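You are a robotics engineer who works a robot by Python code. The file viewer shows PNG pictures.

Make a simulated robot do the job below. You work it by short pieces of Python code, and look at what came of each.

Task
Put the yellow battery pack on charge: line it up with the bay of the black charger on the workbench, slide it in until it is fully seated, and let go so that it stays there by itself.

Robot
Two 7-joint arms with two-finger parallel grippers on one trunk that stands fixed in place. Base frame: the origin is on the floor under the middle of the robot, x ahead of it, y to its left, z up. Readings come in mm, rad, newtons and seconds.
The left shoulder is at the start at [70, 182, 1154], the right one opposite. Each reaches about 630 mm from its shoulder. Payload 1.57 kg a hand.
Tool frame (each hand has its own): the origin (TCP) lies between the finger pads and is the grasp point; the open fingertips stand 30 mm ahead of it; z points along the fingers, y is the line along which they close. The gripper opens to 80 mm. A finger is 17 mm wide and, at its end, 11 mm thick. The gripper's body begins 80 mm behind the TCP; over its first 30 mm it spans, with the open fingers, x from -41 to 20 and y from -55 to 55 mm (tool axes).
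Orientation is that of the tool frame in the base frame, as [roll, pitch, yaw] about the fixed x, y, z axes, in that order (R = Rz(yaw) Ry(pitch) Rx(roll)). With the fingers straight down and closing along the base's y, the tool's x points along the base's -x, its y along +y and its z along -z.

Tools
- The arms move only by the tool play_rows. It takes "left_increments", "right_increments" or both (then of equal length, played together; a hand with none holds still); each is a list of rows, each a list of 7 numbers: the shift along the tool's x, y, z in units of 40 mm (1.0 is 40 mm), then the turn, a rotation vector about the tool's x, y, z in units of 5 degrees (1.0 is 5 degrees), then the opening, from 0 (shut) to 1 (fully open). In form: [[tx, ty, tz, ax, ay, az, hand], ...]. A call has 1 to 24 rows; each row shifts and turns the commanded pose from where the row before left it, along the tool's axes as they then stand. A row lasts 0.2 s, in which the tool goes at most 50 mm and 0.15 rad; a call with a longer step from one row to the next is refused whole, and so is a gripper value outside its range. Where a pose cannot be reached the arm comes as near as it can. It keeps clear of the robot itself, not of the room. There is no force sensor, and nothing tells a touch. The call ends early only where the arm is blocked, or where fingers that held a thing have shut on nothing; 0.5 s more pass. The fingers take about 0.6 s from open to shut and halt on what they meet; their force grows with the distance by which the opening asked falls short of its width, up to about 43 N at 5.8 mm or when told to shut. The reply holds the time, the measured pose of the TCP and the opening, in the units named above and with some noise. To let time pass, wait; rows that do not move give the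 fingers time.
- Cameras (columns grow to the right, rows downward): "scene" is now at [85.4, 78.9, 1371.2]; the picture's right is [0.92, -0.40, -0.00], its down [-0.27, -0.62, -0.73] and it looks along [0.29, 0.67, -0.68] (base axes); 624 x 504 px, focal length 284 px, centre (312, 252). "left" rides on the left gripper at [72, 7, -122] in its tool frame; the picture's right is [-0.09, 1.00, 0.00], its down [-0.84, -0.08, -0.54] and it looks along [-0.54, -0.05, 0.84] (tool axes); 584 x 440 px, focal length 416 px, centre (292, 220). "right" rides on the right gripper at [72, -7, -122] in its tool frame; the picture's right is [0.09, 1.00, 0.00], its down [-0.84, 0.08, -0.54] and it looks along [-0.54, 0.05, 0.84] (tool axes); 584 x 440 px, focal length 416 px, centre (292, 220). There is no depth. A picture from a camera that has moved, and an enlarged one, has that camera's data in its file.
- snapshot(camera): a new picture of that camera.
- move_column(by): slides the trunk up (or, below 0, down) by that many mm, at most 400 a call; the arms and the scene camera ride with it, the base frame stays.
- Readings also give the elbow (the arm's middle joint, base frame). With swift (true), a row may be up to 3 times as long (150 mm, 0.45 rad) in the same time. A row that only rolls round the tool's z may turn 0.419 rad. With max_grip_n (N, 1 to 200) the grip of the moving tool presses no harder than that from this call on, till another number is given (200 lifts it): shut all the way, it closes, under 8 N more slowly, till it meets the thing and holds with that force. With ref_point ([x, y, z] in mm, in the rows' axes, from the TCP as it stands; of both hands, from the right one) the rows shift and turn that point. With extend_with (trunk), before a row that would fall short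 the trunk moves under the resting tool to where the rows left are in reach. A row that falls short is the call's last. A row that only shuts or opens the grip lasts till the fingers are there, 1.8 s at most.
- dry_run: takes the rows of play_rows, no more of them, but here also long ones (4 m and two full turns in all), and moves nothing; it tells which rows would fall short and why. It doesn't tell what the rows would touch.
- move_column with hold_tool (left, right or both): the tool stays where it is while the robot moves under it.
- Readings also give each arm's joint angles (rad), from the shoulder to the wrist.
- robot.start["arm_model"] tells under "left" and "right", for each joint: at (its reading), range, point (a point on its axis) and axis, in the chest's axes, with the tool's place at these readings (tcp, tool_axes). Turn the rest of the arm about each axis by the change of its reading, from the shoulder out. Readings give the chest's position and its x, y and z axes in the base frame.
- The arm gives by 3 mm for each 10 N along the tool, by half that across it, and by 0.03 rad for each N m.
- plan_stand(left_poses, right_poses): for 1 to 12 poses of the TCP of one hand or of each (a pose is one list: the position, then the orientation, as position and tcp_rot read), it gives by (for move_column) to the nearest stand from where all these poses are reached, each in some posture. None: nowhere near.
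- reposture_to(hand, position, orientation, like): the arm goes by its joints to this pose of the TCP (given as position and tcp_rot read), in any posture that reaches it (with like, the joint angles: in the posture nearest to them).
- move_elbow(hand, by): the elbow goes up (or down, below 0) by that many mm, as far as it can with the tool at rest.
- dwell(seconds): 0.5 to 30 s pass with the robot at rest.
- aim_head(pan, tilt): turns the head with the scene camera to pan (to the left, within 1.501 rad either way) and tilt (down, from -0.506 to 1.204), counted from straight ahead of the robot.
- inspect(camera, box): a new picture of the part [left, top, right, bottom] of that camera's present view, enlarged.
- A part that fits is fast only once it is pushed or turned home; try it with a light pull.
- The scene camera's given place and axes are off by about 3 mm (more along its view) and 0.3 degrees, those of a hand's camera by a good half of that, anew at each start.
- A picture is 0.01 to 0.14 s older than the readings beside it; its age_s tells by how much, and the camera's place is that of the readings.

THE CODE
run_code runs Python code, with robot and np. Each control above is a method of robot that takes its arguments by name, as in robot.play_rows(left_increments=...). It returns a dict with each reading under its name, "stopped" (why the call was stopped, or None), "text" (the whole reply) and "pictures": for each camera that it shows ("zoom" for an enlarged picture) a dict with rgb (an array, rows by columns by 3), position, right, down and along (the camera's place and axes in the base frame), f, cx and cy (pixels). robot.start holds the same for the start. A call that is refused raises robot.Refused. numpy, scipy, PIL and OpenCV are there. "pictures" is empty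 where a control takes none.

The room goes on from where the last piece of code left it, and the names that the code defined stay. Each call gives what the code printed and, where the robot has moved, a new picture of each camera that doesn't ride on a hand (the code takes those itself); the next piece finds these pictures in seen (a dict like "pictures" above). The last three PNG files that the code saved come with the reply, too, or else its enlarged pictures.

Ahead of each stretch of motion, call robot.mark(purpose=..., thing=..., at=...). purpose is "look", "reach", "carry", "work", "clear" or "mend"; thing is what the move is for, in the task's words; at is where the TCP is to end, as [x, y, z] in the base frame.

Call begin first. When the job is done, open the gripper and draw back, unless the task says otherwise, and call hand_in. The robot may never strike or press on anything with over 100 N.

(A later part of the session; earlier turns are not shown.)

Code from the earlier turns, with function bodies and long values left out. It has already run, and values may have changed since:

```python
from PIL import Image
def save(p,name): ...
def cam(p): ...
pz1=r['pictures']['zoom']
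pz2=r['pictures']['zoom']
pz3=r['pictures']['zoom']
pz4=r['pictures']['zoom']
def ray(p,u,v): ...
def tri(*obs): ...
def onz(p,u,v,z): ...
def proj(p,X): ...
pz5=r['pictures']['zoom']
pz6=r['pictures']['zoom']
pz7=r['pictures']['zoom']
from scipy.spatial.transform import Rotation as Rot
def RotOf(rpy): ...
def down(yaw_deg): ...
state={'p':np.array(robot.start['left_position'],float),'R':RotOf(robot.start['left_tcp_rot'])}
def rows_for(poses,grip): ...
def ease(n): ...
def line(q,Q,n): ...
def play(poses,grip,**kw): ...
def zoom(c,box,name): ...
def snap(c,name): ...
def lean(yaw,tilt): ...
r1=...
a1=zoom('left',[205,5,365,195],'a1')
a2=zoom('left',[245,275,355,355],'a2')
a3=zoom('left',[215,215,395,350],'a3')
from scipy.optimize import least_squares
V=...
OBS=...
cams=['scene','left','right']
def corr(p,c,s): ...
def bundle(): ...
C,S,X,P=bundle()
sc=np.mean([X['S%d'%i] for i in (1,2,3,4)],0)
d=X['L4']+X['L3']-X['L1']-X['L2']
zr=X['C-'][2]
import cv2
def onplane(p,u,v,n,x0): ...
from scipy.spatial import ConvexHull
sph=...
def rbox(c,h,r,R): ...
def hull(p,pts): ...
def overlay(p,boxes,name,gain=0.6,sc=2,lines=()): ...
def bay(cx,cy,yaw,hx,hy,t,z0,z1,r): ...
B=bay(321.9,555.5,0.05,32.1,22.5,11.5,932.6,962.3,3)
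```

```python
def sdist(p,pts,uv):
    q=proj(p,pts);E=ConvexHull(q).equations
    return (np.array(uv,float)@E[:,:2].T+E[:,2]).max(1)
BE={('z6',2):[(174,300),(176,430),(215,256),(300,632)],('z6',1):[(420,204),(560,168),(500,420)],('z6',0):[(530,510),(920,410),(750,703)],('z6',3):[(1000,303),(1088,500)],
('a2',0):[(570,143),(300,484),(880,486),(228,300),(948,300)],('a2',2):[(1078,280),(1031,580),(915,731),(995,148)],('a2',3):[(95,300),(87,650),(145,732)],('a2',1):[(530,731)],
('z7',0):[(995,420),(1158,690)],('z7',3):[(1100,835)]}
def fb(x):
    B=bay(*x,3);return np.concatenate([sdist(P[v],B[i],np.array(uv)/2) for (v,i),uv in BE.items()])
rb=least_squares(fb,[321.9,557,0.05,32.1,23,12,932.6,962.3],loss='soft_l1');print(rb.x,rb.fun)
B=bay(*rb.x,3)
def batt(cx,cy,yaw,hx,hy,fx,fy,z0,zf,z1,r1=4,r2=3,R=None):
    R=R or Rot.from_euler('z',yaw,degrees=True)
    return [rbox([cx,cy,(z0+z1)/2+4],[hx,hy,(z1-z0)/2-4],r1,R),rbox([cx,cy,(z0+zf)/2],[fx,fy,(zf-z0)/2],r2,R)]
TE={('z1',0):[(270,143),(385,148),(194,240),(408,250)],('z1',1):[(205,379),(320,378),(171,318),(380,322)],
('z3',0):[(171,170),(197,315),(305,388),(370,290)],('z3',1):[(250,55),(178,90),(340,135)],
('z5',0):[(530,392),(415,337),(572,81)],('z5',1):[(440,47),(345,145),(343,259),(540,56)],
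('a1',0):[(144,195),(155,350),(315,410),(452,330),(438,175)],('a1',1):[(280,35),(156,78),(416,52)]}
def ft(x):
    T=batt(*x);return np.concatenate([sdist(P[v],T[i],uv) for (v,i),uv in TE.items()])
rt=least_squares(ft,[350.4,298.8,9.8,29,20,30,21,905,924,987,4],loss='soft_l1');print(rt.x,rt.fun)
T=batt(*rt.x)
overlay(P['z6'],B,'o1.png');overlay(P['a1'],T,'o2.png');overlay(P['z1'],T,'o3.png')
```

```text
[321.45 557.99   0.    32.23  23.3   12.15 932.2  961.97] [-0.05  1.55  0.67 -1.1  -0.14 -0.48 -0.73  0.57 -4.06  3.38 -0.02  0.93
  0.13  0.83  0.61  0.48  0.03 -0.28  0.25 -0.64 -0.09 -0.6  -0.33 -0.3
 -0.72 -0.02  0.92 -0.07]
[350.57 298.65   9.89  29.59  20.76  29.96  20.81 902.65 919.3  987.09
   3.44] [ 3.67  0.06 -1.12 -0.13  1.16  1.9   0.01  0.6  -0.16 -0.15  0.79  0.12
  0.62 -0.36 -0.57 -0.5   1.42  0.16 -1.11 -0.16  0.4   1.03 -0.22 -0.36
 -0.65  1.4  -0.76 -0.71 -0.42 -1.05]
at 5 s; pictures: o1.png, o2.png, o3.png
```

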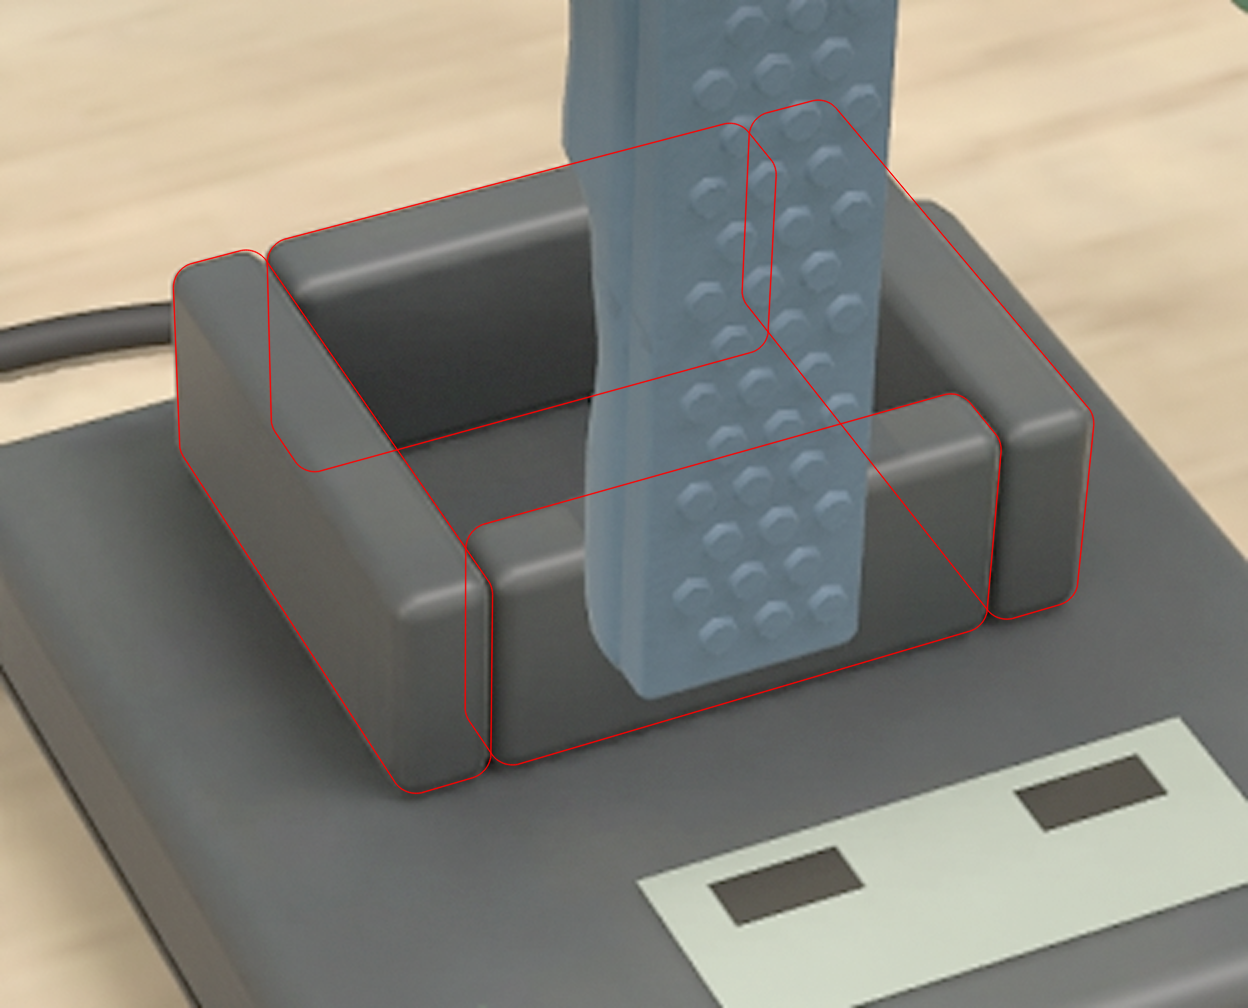

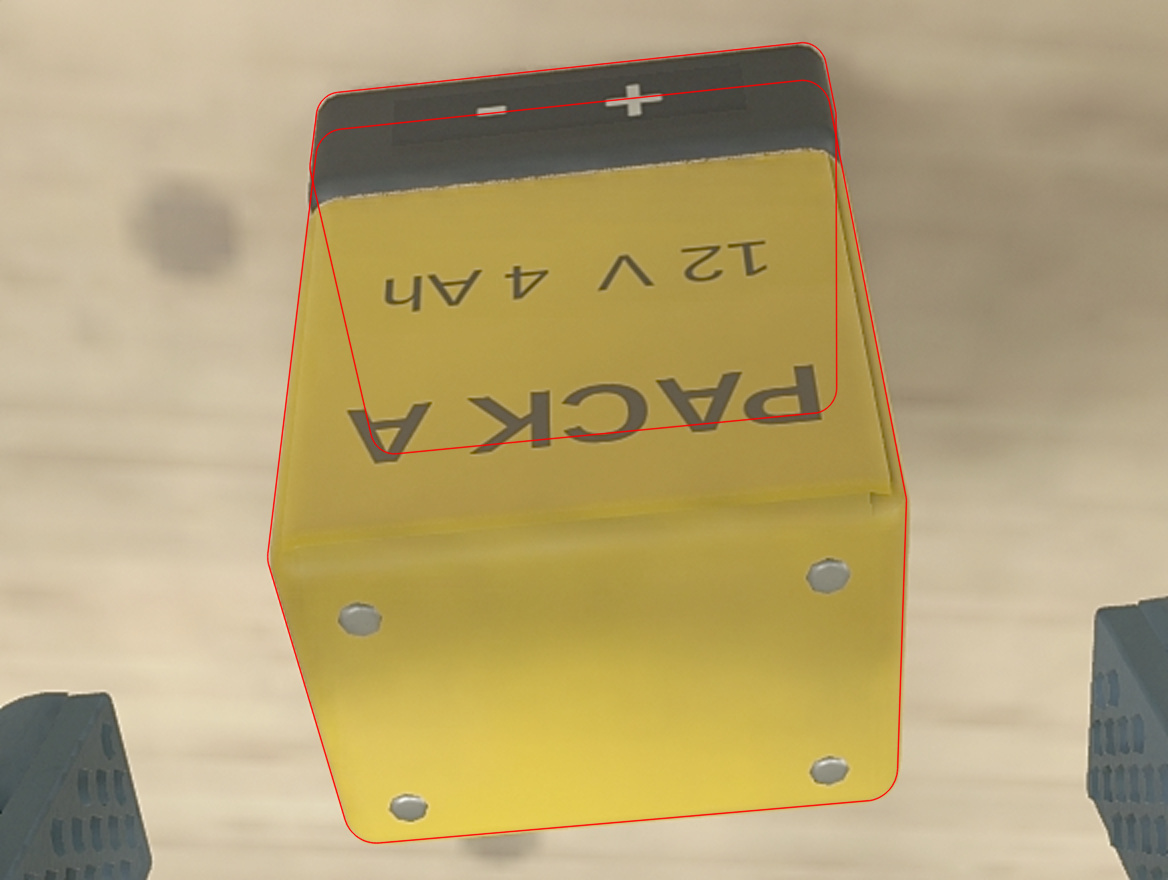

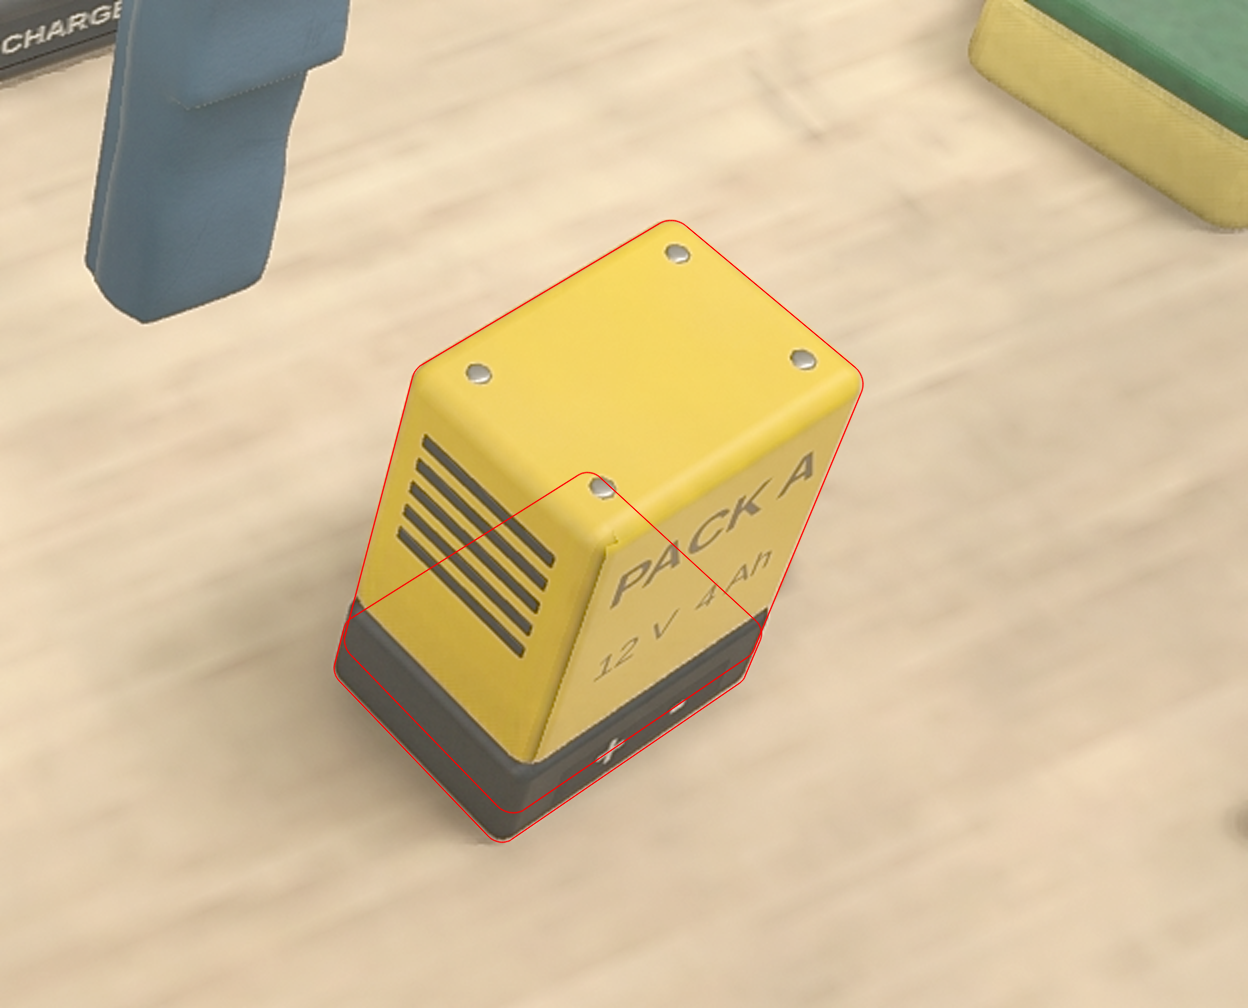

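```python
def sync(r): state['p']=np.array(r['left_position'],float);state['R']=RotOf(r['left_tcp_rot'])
rr=robot.snapshot(camera='left');print(rr.get('left_position'),rr.get('left_tcp_rot'))
sync(rr if 'left_position' in rr else r1)
Rg=lean(99.8,-20);G=np.array([350.8,297.0,974.])
poses=line(G,Rg,7)
Rb=lean(90,-20)
print(robot.dry_run(left_increments=rows_for(poses+[(G+[0,0,60],Rg),([335,430,1060],Rb),([321.5,556.3,1055],Rb),([321.5,556.3,992],Rb),([321.5,530,1080],Rb)],1))['text'])
robot.mark(purpose='reach',thing='yellow battery pack',at=G.tolist())
r2=play(poses,1)
pl2=snap('left','l2');print(cam(pl2))
q=corr(pl2,C[1],np.zeros(6));overlay(q,T+B,'o1.png',gain=.8)
```

```text
None None
every row is in reach
clock: 6.7
left_position: [350.4, 298.1, 974.9]
left_tcp_rot: [3.138, 0.35, -1.401]
left_grip_width: 80.2
left_joint angles: [-0.836, 2.354, 0.63, 1.815, -1.363, 1.408, -0.642]
left_elbow: [202.7, 329.8, 1249.6]
right_position: [273.4, 56.2, 1149.1]
right_tcp_rot: [-3.14, -0.002, 3.14]
right_grip_width: 80.2
right_joint angles: [2.248, -0.124, -1.4, 1.199, -0.949, 1.854, -1.667]
right_elbow: [231.7, -130.8, 1293.9]
left joints allow a turn about the tool's z of: [2.269, -3.665]
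trunk travel left (down, up): [-791.0, 149.0]
chest position: [4.0, 2.1, 1153.8]
chest axes: [[1.0, 0.0, -0.0024], [0.0, 1.0, -0.0017], [0.0024, 0.0017, 1.0]]
head pan, tilt: [1.159, 0.745]
stopped None | cmd [350.8 297.  974. ] rot err deg [ 0.02  0.2  -0.  ]
{'position': [363.8, 190.2, 1066.3], 'right': [-0.9957, -0.0856, 0.0349], 'down': [-0.0239, 0.6042, 0.7965], 'along': [-0.0893, 0.7922, -0.6037], 'f': 416.2, 'cx': 292.0, 'cy': 220.0, 'age_s': 0.095, 'rgb': (440, 584, 3)}
at 7 s; pictures: scene, l2.png, o1.png
```

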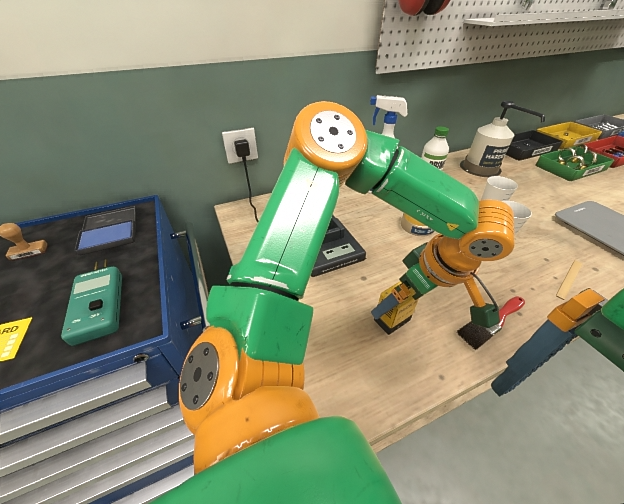

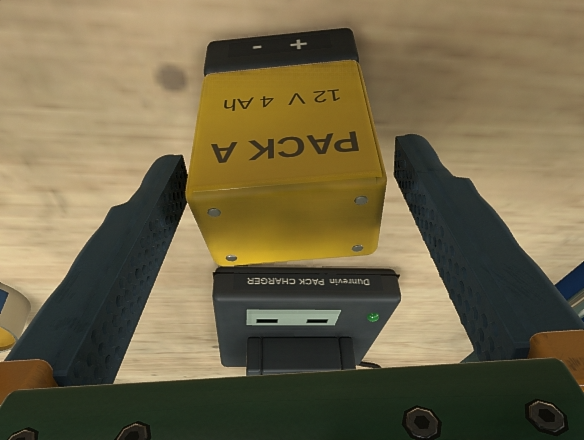

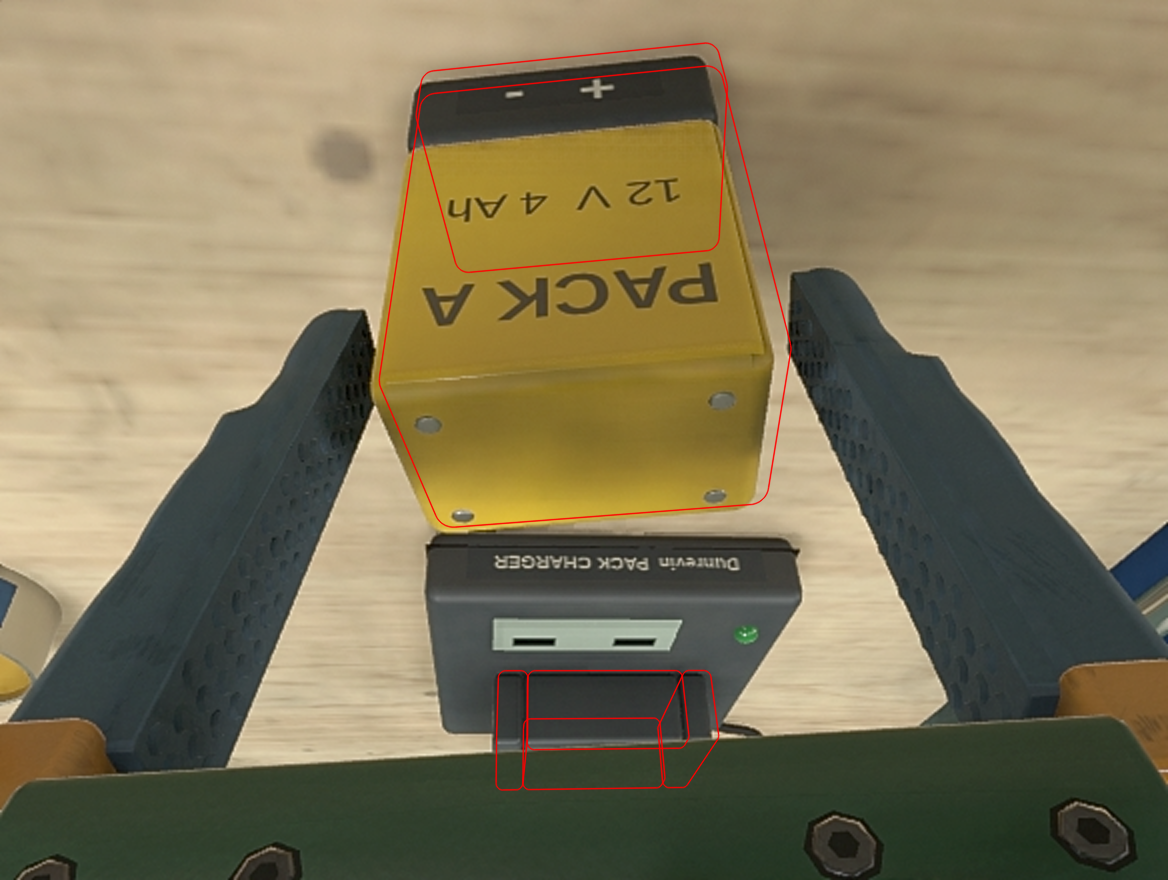

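```python
rr=robot.snapshot(camera='left');print(rr['text'])
pl2b=rr['pictures']['left'];print(cam(pl2b))
q=corr(pl2b,C[1],np.zeros(6));overlay(q,T+B,'o1.png',gain=.8)
b1=zoom('left',[170,15,410,275],'b1');b2=zoom('left',[205,255,410,385],'b2')
print(cam(b1),cam(b2))
```

```text
taken
{'position': [363.8, 190.2, 1066.3], 'right': [-0.9957, -0.0856, 0.0349], 'down': [-0.0239, 0.6042, 0.7965], 'along': [-0.0893, 0.7922, -0.6037], 'f': 416.2, 'cx': 292.0, 'cy': 220.0, 'age_s': 0.095, 'rgb': (440, 584, 3)}
{'position': [363.8, 190.2, 1066.3], 'right': [-0.9957, -0.0856, 0.0349], 'down': [-0.0239, 0.6042, 0.7965], 'along': [-0.0893, 0.7922, -0.6037], 'f': 704.4, 'cx': 295.4, 'cy': 346.9, 'age_s': 0.095, 'rgb': (440, 584, 3)} {'position': [363.8, 190.2, 1066.3], 'right': [-0.9957, -0.0856, 0.0349], 'down': [-0.0239, 0.6042, 0.7965], 'along': [-0.0893, 0.7922, -0.6037], 'f': 1185.7, 'cx': 247.8, 'cy': -64.9, 'age_s': 0.095, 'rgb': (440, 584, 3)}
at 7 s; pictures: o1.png, b1.png, b2.png
```

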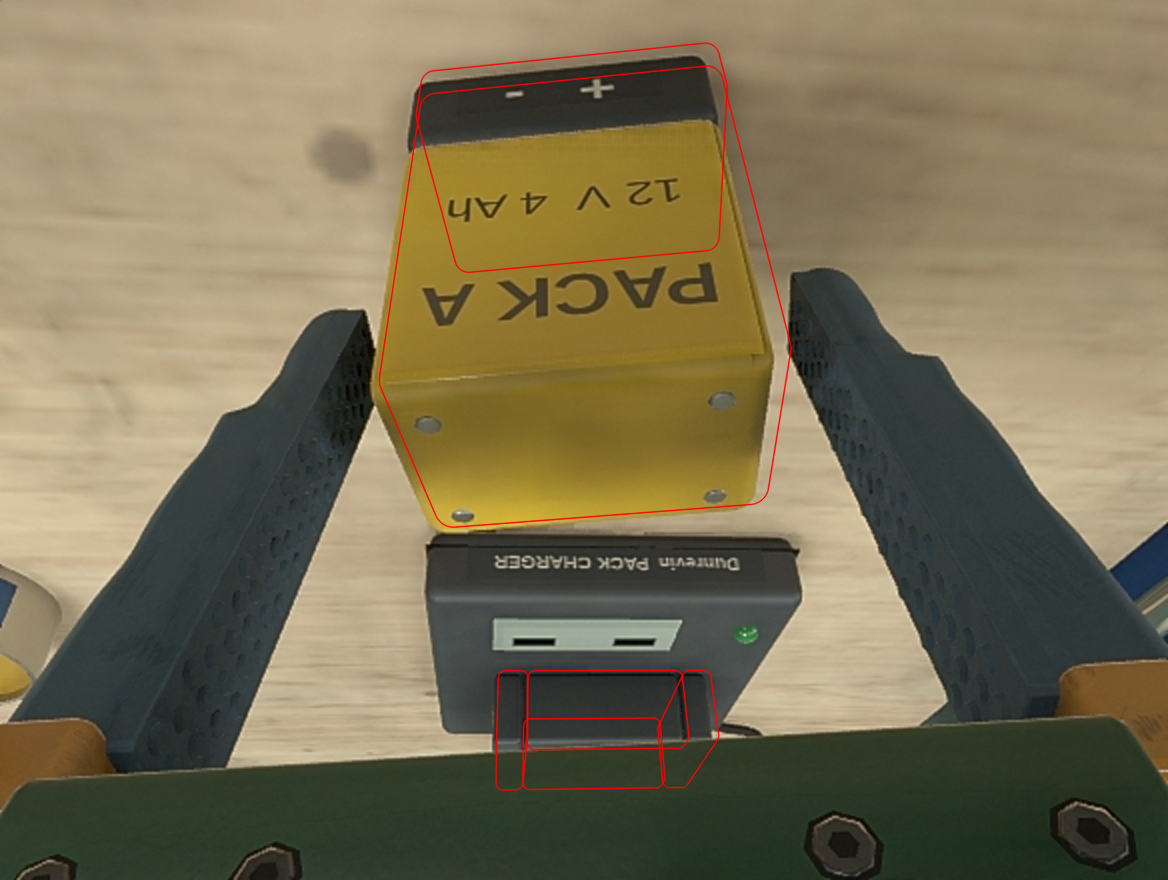

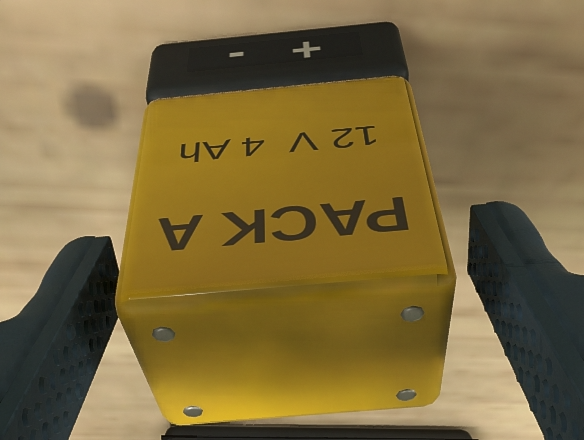

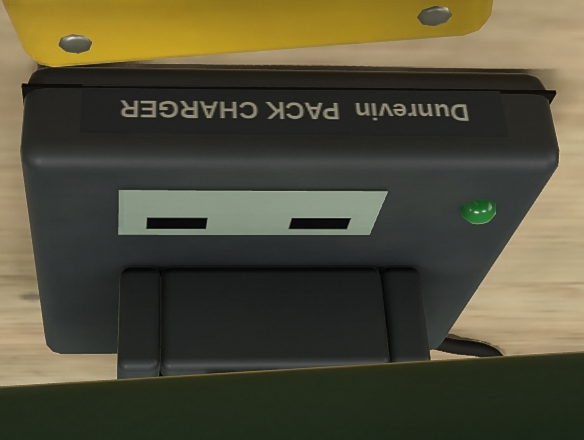

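```python
ob={'S1':(b1,413,314),'S2':(b1,406,395),'S3':(b1,193,412),'S4':(b1,163,334),'B+':(b1,306,49),'B-':(b1,236,54),'L1':(b2,388,191),'L2':(b2,370,235),'L3':(b2,118,235),'L4':(b2,118,190),'LED':(b2,479,211),'F1':(b2,556,90)}
def pnp(ob,X):
    r=least_squares(lambda s:np.concatenate([proj(corr(p,C[1],s),X[k])-[u,v] for k,(p,u,v) in ob.items()]),np.zeros(6));return r
r=pnp(ob,X);print(r.x,r.fun)
r3=robot.dwell(seconds=0.5);print(r3['text'])
pl3=snap('left','l3');print(cam(pl3))
q=corr(pl3,C[1],np.zeros(6));overlay(q,T+B,'o1.png',gain=.8)
c1=zoom('left',[170,15,410,275],'c1');c2=zoom('left',[205,255,410,385],'c2')
```

```text
[-1.72 -2.16  0.8  -0.13 -0.05  0.07] [-0.18 -0.36  0.14 -0.23 -0.59 -0.12  0.54  0.76 -0.26 -0.51  0.41  0.35
 -0.59 -0.1   0.9   0.28  0.09 -0.24 -0.53 -0.04  0.08 -0.36 -0.02  0.52]
clock: 7.2
left_position: [350.4, 298.2, 975.1]
left_tcp_rot: [3.138, 0.35, -1.401]
left_grip_width: 80.2
left_joint angles: [-0.834, 2.354, 0.63, 1.815, -1.363, 1.408, -0.642]
left_elbow: [202.7, 329.8, 1249.6]
right_position: [273.4, 56.3, 1149.1]
right_tcp_rot: [-3.14, -0.002, 3.14]
right_grip_width: 80.2
right_joint angles: [2.248, -0.124, -1.4, 1.197, -0.949, 1.854, -1.669]
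right_elbow: [231.7, -130.8, 1293.9]
trunk travel left (down, up): [-791.0, 149.0]
chest position: [4.0, 2.0, 1153.8]
chest axes: [[1.0, 0.0, -0.0024], [0.0, 1.0, -0.0017], [0.0024, 0.0017, 1.0]]
head pan, tilt: [1.159, 0.745]
{'position': [363.7, 190.3, 1066.5], 'right': [-0.9957, -0.0856, 0.0341], 'down': [-0.0247, 0.6043, 0.7964], 'along': [-0.0888, 0.7922, -0.6038], 'f': 416.2, 'cx': 292.0, 'cy': 220.0, 'age_s': 0.107, 'rgb': (440, 584, 3)}
at 7 s; pictures: scene, o1.png, c1.png, c2.png
```

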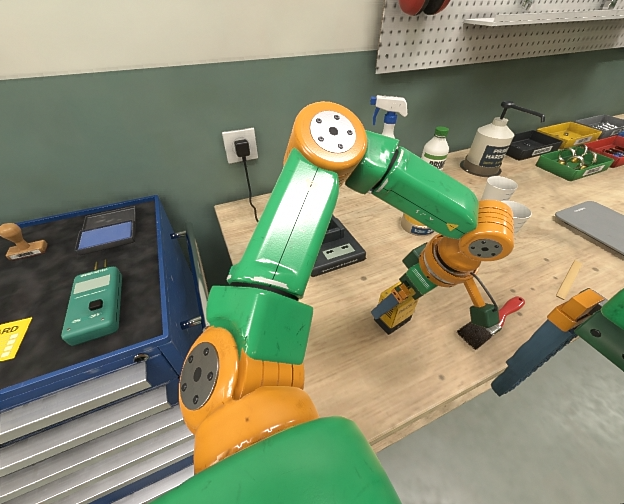

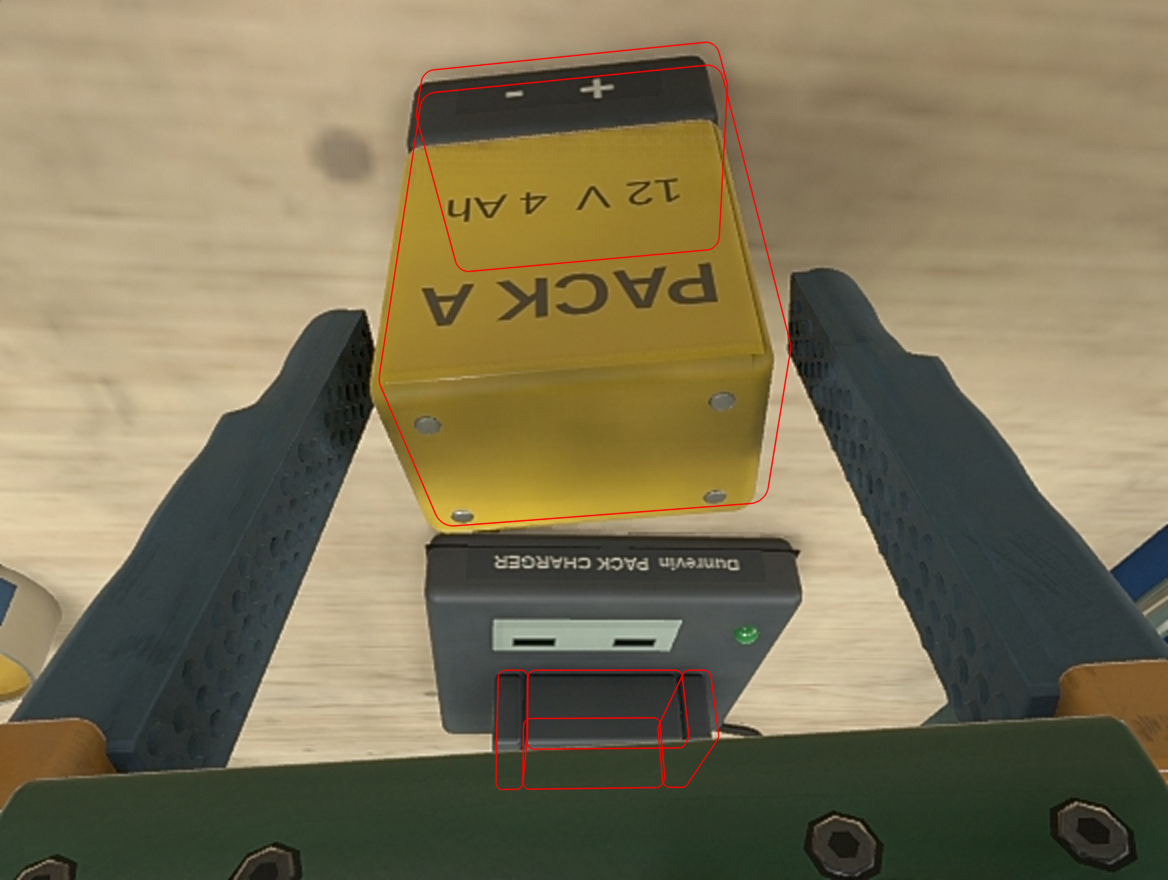

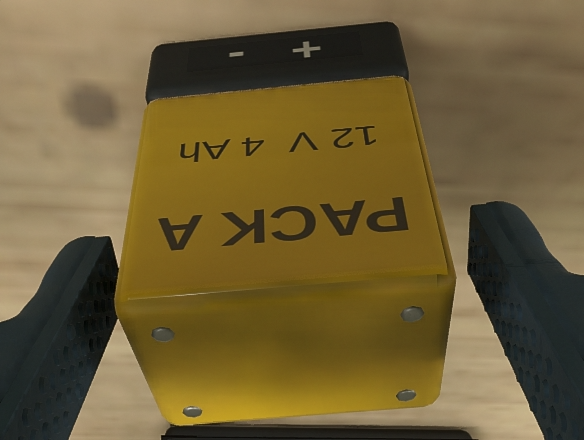

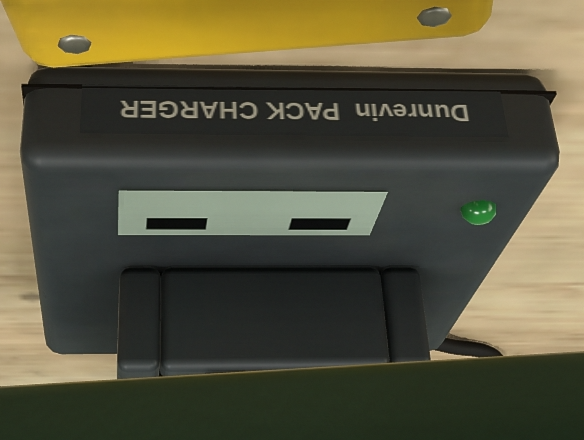

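```python
ob={'S1':(c1,412.5,314),'S2':(c1,406,395.5),'S3':(c1,192,412),'S4':(c1,162.5,334),'B+':(c1,306,49),'B-':(c1,236,54),'L1':(c2,388,192),'L2':(c2,370,235.5),'L3':(c2,118,235),'L4':(c2,118,191),'LED':(c2,479,212),'F1':(c2,556,91)}
s3=pnp(ob,X).x;print(s3)
Rt=RotOf(r3['left_tcp_rot']);pt=np.array(r3['left_position'])
q=corr(c1,C[1],np.zeros(6))
for y in(-40.1,40.1):
    for x in (8.5,6,-6,-8.5): print(x,y,proj(q,pt+Rt.apply([x,y,30])),proj(c1,pt+Rt.apply([x,y,30])))
# true tcp in the model frame
def true_tcp(r,p,s):
    q0=corr(p,C[1],np.zeros(6));dR=Rot.from_rotvec(s[3:],degrees=True)
    return q0['position']+s[:3]+dR.apply(np.array(r['left_position'])-q0['position']),dR*RotOf(r['left_tcp_rot'])
p3,R3=true_tcp(r3,c1,s3);print(p3,R3.inv().apply(np.array([350.5,298.7,975])-p3))
f1=zoom('left',[145,135,215,205],'f1');f2=zoom('left',[370,120,440,190],'f2')
```

```text
[-1.83 -2.15  0.57 -0.15 -0.07  0.07]
8.5 -40.1 [122.39 224.11] [124.88 228.62]
6 -40.1 [124.81 234.22] [127.24 238.47]
-6 -40.1 [135.89 280.48] [138.01 283.6 ]
-8.5 -40.1 [138.09 289.67] [140.15 292.58]
8.5 40.1 [476.72 193.76] [471.26 199.01]
6 40.1 [476.17 204.38] [470.78 209.35]
-6 40.1 [473.66 252.9 ] [468.57 256.66]
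-8.5 40.1 [473.17 262.53] [468.13 266.06]
[348.57 295.8  975.39] [-2.24 -2.4   1.21]
at 7 s; pictures: f1.png, f2.png
```

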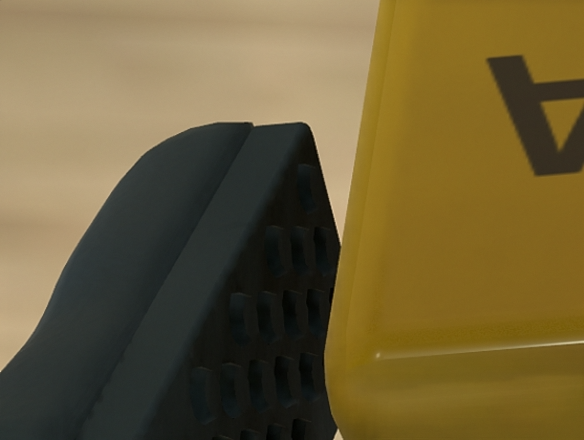

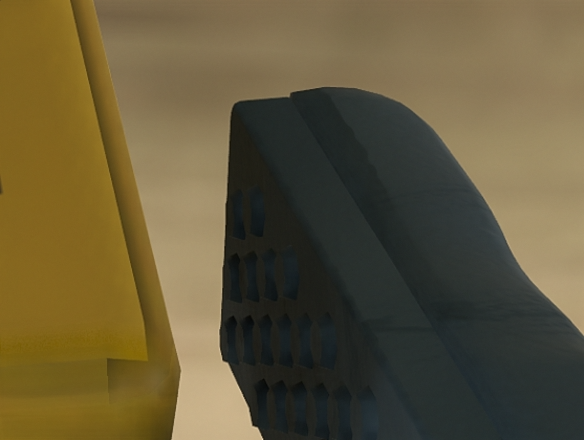

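```python
robot.mark(purpose='reach',thing='yellow battery pack',at=G.tolist())
r4=robot.play_rows(left_increments=[[0,0,0,0,0,0,0]]);print(r4['text'])
d1=zoom('left',[170,15,410,275],'d1');d2=zoom('left',[205,255,410,385],'d2')
```

```text
clock: 8.2
left_position: [350.5, 298.2, 974.8]
left_tcp_rot: [3.138, 0.35, -1.401]
left_grip_width: 59.5
left_joint angles: [-0.834, 2.356, 0.63, 1.815, -1.363, 1.408, -0.641]
left_elbow: [206.6, 325.7, 1252.4]
right_position: [273.4, 56.5, 1149.1]
right_tcp_rot: [-3.14, -0.002, 3.14]
right_grip_width: 80.2
right_joint angles: [2.25, -0.124, -1.4, 1.199, -0.949, 1.854, -1.667]
right_elbow: [231.7, -130.8, 1293.9]
left joints allow a turn about the tool's z of: [2.269, -3.665]
trunk travel left (down, up): [-791.0, 149.0]
chest position: [4.3, 2.4, 1153.8]
chest axes: [[1.0, 0.0, -0.0027], [0.0, 1.0, -0.002], [0.0027, 0.002, 1.0]]
head pan, tilt: [1.159, 0.745]
at 8 s; pictures: scene, d1.png, d2.png
```

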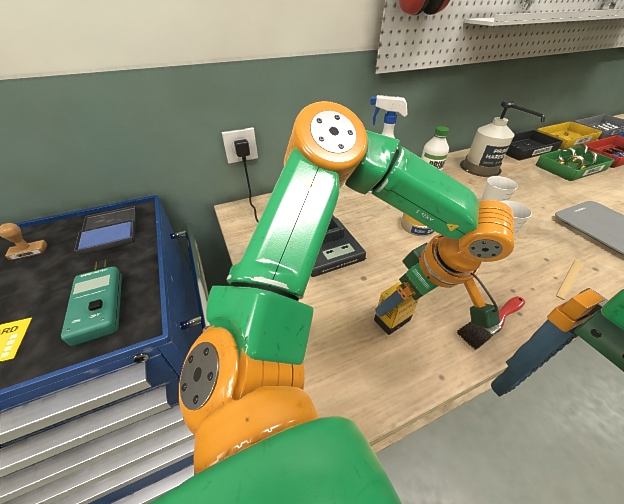

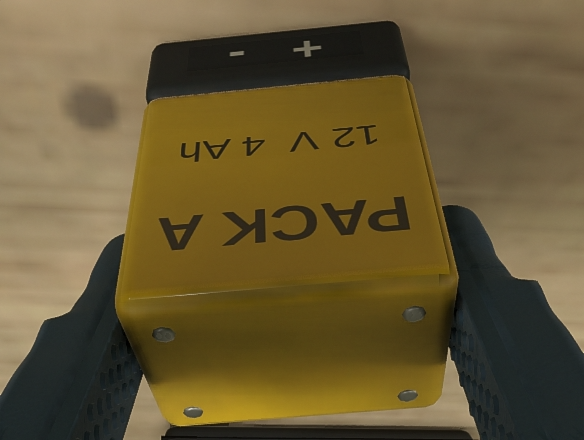

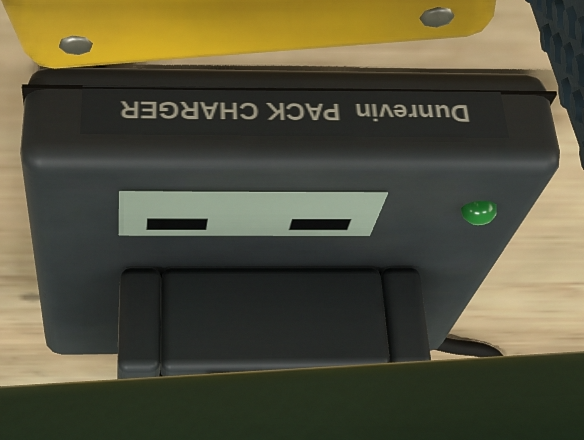

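```python
sync(r4)
def bez(cp,Q,n):
    cp=np.array([state['p'],*cp],float);t=np.linspace(0,1,400)[:,None]
    from math import comb
    k=len(cp)-1
    c=sum(comb(k,i)*(1-t)**(k-i)*t**i*cp[i] for i in range(k+1))
    s=np.r_[0,np.cumsum(np.linalg.norm(np.diff(c,axis=0),axis=1))];s/=s[-1]
    R=state['R'];w=(R.inv()*Q).as_rotvec()
    return [(np.array([np.interp(e,s,c[:,j]) for j in range(3)]),R*Rot.from_rotvec(w*e)) for e in ease(n)]
Rb=Rot.from_euler('z',-9.82,degrees=True)*state['R']
H=np.array([321.4,557.5,1047.])
poses=bez([[350.5,298.2,1075],[324,470,1072],H],Rb,16)
print(np.array([p for p,_ in poses]))
d=robot.dry_run(left_increments=rows_for(poses+[(H-[0,0,55],Rb)],0))['text'];print(d)
if d.startswith('every'):
    robot.mark(purpose='carry',thing='yellow battery pack',at=H.tolist())
    r5=play(poses,0)
    pl5=snap('left','l5');print(cam(pl5))
    e1=zoom('left',[170,15,410,275],'e1');e2=zoom('left',[165,0,405,140],'e2')
```

```text
[[ 350.49  298.25  977.74]
 [ 350.37  299.02  986.4 ]
 [ 349.86  302.43 1000.07]
 [ 348.52  311.37 1016.72]
 [ 346.13  327.71 1032.85]
 [ 342.9   350.54 1045.64]
 [ 339.21  377.57 1054.38]
 [ 335.44  406.7  1059.46]
 [ 331.84  436.23 1061.54]
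 [ 328.64  464.72 1061.29]
 [ 325.98  490.94 1059.37]
 [ 323.97  513.83 1056.41]
 [ 322.62  532.49 1053.06]
 [ 321.84  546.26 1049.98]
 [ 321.49  554.67 1047.79]
 [ 321.4   557.5  1047.  ]]
every row is in reach
clock: 10.1
left_position: [338.7, 384.4, 1055.0]
left_tcp_rot: [3.139, 0.343, -1.472]
left_grip_width: 0.0
left_joint angles: [-0.522, 2.112, 0.586, 1.646, -1.419, 1.688, -1.127]
left_elbow: [149.5, 359.6, 1251.9]
right_position: [274.5, 57.6, 1149.8]
right_tcp_rot: [-3.14, -0.002, 3.14]
right_grip_width: 80.2
right_joint angles: [2.246, -0.122, -1.401, 1.201, -0.949, 1.852, -1.669]
right_elbow: [236.1, -133.9, 1291.7]
left joints allow a turn about the tool's z of: [1.745, -4.189]
trunk travel left (down, up): [-791.0, 149.0]
chest position: [2.3, 3.4, 1154.4]
chest axes: [[1.0, 0.0, -0.0021], [0.0, 1.0, -0.0029], [0.0021, 0.0029, 1.0]]
head pan, tilt: [1.159, 0.745]
stopped in row 8 (left hand): the held thing left the tool; the commanded pose is now the measured one
stopped stopped in row 8 (left hand): the held thing left the tool; the commanded pose is now the measured one | cmd [ 321.4  557.5 1047. ] rot err deg [-0.4  -0.07  5.73]
{'position': [344.4, 276.5, 1146.6], 'right': [-0.9993, -0.0116, 0.0365], 'down': [0.0217, 0.6125, 0.7902], 'along': [-0.0316, 0.7904, -0.6118], 'f': 416.2, 'cx': 292.0, 'cy': 220.0, 'age_s': 0.091, 'rgb': (440, 584, 3)}
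at 10 s; pictures: scene, l5.png, e1.png, e2.png
```

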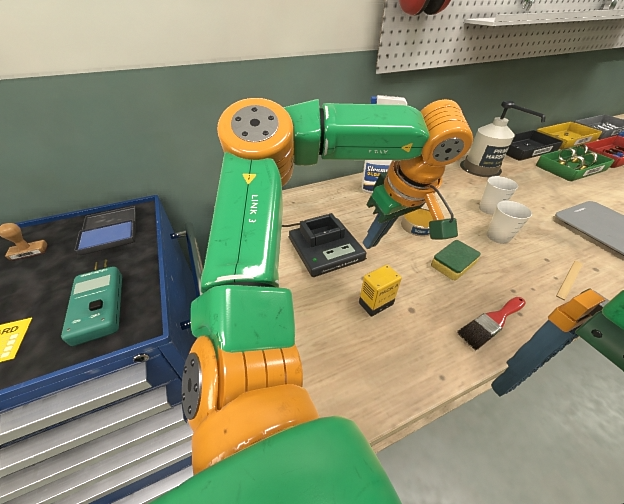

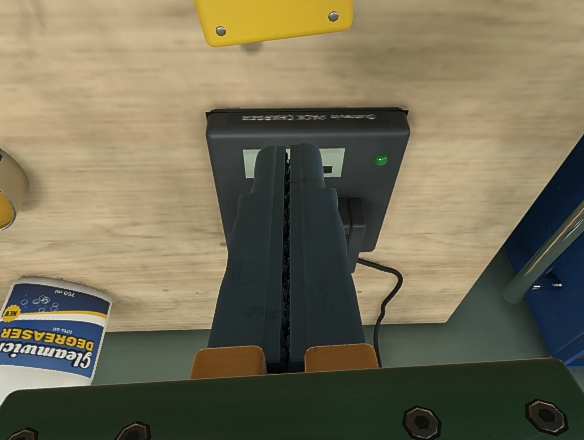

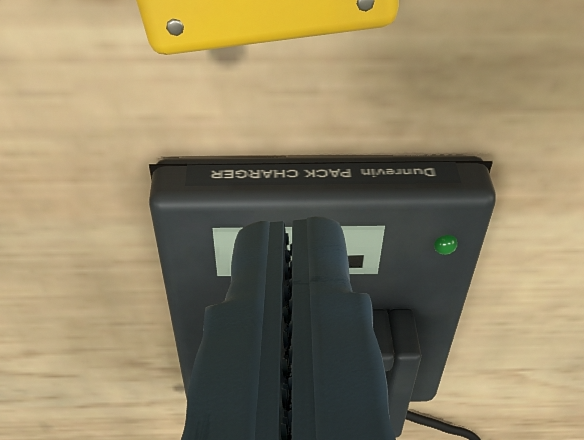

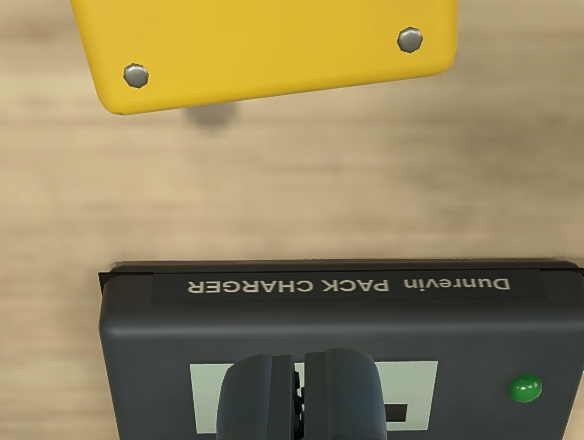

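```python
sync(r5)
g1=zoom('scene',[340,250,420,325],'g1');g2=zoom('scene',[292,206,352,256],'g2');g3=zoom('right',[484,100,584,230],'g3')
for p in(g1,g2,g3):print(cam(p))
```

```text
{'position': [86.1, 80.2, 1371.1], 'right': [0.9165, -0.3999, -0.0007], 'down': [-0.2725, -0.6232, -0.733], 'along': [0.2927, 0.672, -0.6802], 'f': 1906.2, 'cx': -145.0, 'cy': 13.4, 'age_s': 0.097, 'rgb': (504, 624, 3)}
{'position': [86.1, 80.2, 1371.1], 'right': [0.9165, -0.3999, -0.0007], 'down': [-0.2725, -0.6232, -0.733], 'along': [0.2927, 0.672, -0.6802], 'f': 2859.2, 'cx': 211.2, 'cy': 463.7, 'age_s': 0.097, 'rgb': (504, 624, 3)}
{'position': [202.4, 50.3, 1270.2], 'right': [-0.0901, 0.9959, -0.0028], 'down': [0.8379, 0.0773, 0.5405], 'along': [0.5385, 0.0463, -0.8414], 'f': 1408.7, 'cx': -404.3, 'cy': 406.2, 'age_s': 0.101, 'rgb': (440, 584, 3)}
at 10 s; pictures: g1.png, g2.png, g3.png
```

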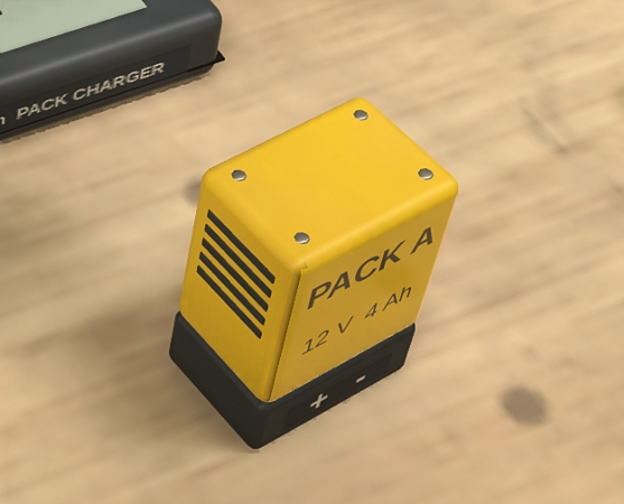

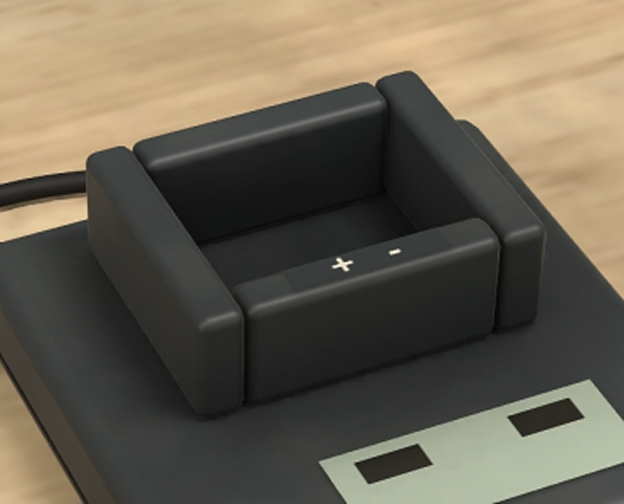

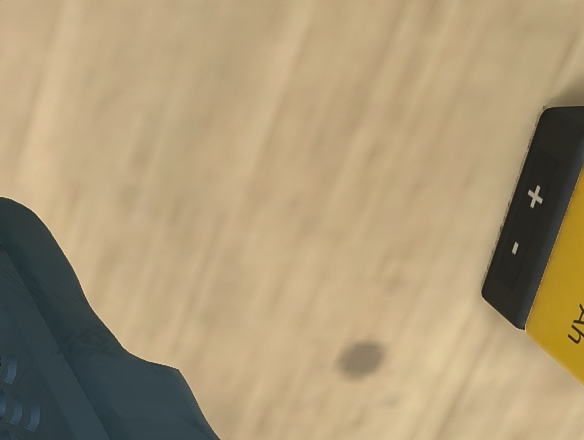

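```python
qg=corr(g1,C[0],np.zeros(6));qg2=corr(g2,C[0],np.zeros(6))
N={k:onz(qg,u,v,987.6) for k,(u,v) in {'S1':(302,238),'S2':(239,175),'S3':(361,115),'S4':(426,174)}.items()}
print(N);sc2=np.mean(list(N.values()),0);d=N['S4']+N['S3']-N['S1']-N['S2'];print(sc2,np.degrees(np.arctan2(d[1],d[0])))
print('check label',onz(qg2,319,461,933),X['L2'],onz(qg2,590,379,933),X['L3'],'marks',onz(qg2,343,264,962.45),onz(qg2,395,251,962.45))
qe=corr(e2,C[1],np.zeros(6));qe1=corr(e1,C[1],np.zeros(6))
a,b=onz(qe,410,40,987.6),onz(qe,136,75,987.6);print('hand cam',a,b,np.degrees(np.arctan2(*(b-a)[1::-1])))
print('hand cam label',onz(qe,438,361,932.7),X['L1'],onz(qe,190,364,932.7),X['L4'],onz(qe,526,389,933.1),X['LED'])
qr=corr(g3,C[2],np.zeros(6));print(onz(qr,535,196,913.9),onz(qr,515,248,913.9),onz(qg,320,402,913.9),onz(qg,361,379,913.9))
```

```text
{'S1': array([323.44, 329.64, 987.6 ]), 'S2': array([320.17, 355.36, 987.6 ]), 'S3': array([363.54, 360.96, 987.6 ]), 'S4': array([366.88, 335.26, 987.6 ])}
[343.51 345.3  987.6 ] 7.360538228962735
check label [296.33 500.62 933.  ] [296.04 499.9  933.11] [366.   500.56 933.  ] [366.05 500.   933.08] marks [315.19 529.58 962.45] [328.1  529.03 962.45]
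hand cam [322.21 356.97 987.6 ] [365.39 362.28 987.6 ] 7.009397101347231
hand cam label [298.09 474.69 932.7 ] [296.34 472.51 932.63] [367.73 474.31 932.7 ] [366.24 472.55 932.78] [271.13 485.8  933.1 ] [269.32 483.38 933.1 ]
[338.32 320.04 913.9 ] [354.04 321.54 913.9 ] [339.18 323.22 913.9 ] [354.73 325.23 913.9 ]
at 10 s; pictures: none, as the robot has not moved
```

```python
Rg=lean(97.2,-20);G=np.array([343.6,343.2,970.5])
poses=bez([[342,345,1060],[346,322,1050],G],Rg,14)
print(np.array([p for p,_ in poses]))
d=robot.dry_run(left_increments=rows_for(poses,1))['text'];print(d)
if d.startswith('every'):
    robot.mark(purpose='mend',thing='yellow battery pack',at=G.tolist())
    r6=play(poses,1)
    pl6=snap('left','l6');print(cam(pl6))
    h1=zoom('left',[170,15,410,295],'h1');h2=zoom('left',[190,240,425,385],'h2')
```

```text
[[ 338.83  382.87 1055.19]
 [ 339.22  378.36 1055.65]
 [ 339.9   371.08 1056.06]
 [ 340.87  361.4  1055.59]
 [ 342.11  350.3  1052.42]
 [ 343.33  340.74 1043.93]
 [ 344.06  336.06 1031.18]
 [ 344.31  335.16 1017.54]
 [ 344.3   336.17 1004.58]
 [ 344.15  338.    993.06]
 [ 343.95  339.98  983.53]
 [ 343.77  341.68  976.4 ]
 [ 343.64  342.81  971.99]
 [ 343.6   343.2   970.5 ]]
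every row is in reach
clock: 13.2
left_position: [341.9, 343.4, 971.7]
left_tcp_rot: [3.137, 0.349, -1.446]
left_grip_width: 79.9
left_joint angles: [-0.763, 2.196, 0.539, 1.819, -1.468, 1.41, -0.806]
left_elbow: [180.1, 352.6, 1242.0]
right_position: [274.0, 56.3, 1149.4]
right_tcp_rot: [-3.14, -0.002, 3.14]
right_grip_width: 80.2
right_joint angles: [2.248, -0.122, -1.4, 1.199, -0.949, 1.852, -1.667]
right_elbow: [232.6, -136.1, 1291.9]
left joints allow a turn about the tool's z of: [2.094, -3.84]
trunk travel left (down, up): [-791.0, 149.0]
chest position: [2.0, 2.5, 1153.9]
chest axes: [[1.0, 0.0, -0.0023], [0.0, 1.0, -0.002], [0.0023, 0.002, 1.0]]
head pan, tilt: [1.159, 0.745]
stopped None | cmd [343.6 343.2 970.5] rot err deg [-0.03  0.24  0.04]
{'position': [350.6, 234.7, 1061.6], 'right': [-0.9985, -0.041, 0.0356], 'down': [0.0035, 0.6057, 0.7957], 'along': [-0.0542, 0.7947, -0.6046], 'f': 416.2, 'cx': 292.0, 'cy': 220.0, 'age_s': 0.088, 'rgb': (440, 584, 3)}
at 13 s; pictures: scene, l6.png, h1.png, h2.png
```

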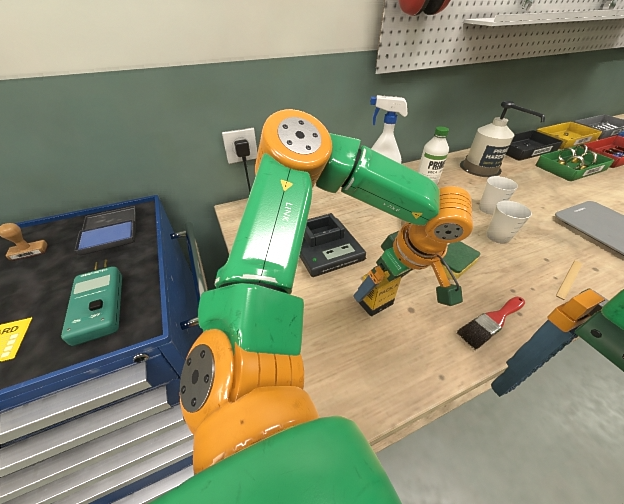

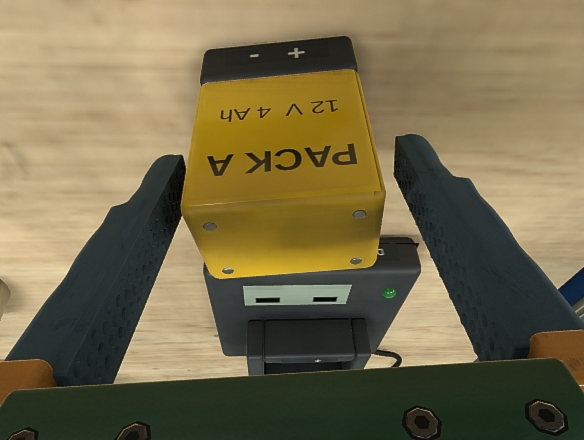

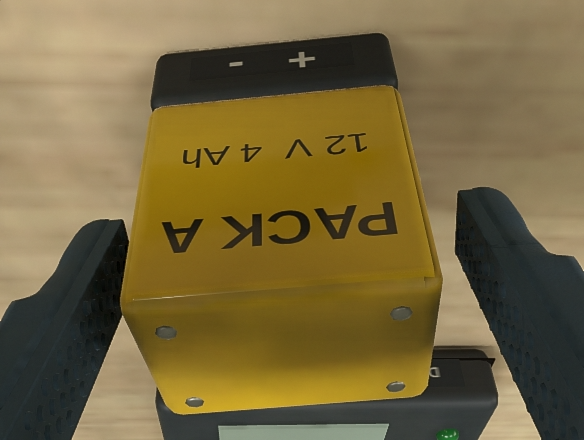

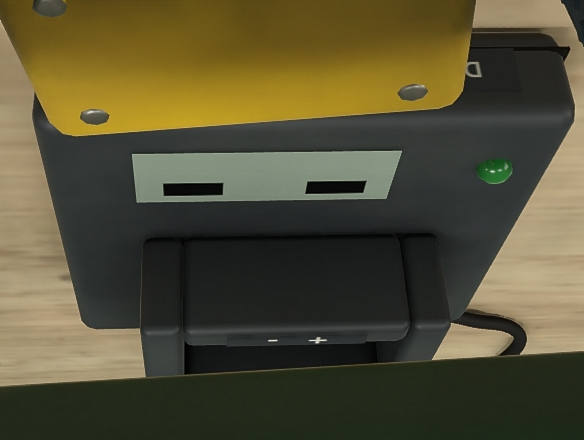

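```python
robot.mark(purpose='mend',thing='yellow battery pack',at=G.tolist())
r7=robot.play_rows(left_increments=[[0,-1.0/40,0,0,0,0,0]]+[[0,0,0,0,0,0,0]]*4,max_grip_n=200);print(r7['left_position'],r7['left_grip_width'],r7['clock'],r7['stopped'])
i1=zoom('left',[170,15,410,295],'i1');i2=zoom('left',[190,240,425,385],'i2')
sync(r7)
robot.mark(purpose='carry',thing='yellow battery pack',at=[321.4,557.5,1044])
r8=play(line(state['p']+[0,0,12],state['R'],4),0)
j1=zoom('left',[170,15,410,295],'j1')
```

```text
[343.2, 342.7, 969.7] 59.8 14.6 None
clock: 15.7
left_position: [346.0, 344.0, 981.9]
left_tcp_rot: [3.137, 0.354, -1.444]
left_grip_width: 59.8
left_joint angles: [-0.735, 2.208, 0.546, 1.803, -1.442, 1.442, -0.827]
left_elbow: [178.0, 353.3, 1243.1]
right_position: [274.5, 56.5, 1149.4]
right_tcp_rot: [-3.14, -0.002, 3.14]
right_grip_width: 80.2
right_joint angles: [2.248, -0.122, -1.4, 1.203, -0.949, 1.852, -1.667]
right_elbow: [232.6, -129.5, 1291.2]
left joints allow a turn about the tool's z of: [2.094, -3.84]
trunk travel left (down, up): [-791.0, 149.0]
chest position: [3.2, 3.4, 1153.9]
chest axes: [[1.0, 0.0, -0.0029], [0.0, 1.0, -0.0024], [0.0029, 0.0024, 1.0]]
head pan, tilt: [1.159, 0.745]
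stopped None | cmd [343.2 342.7 981.7] rot err deg [ 0.01 -0.05 -0.02]
at 16 s; pictures: scene, i1.png, i2.png, j1.png
```

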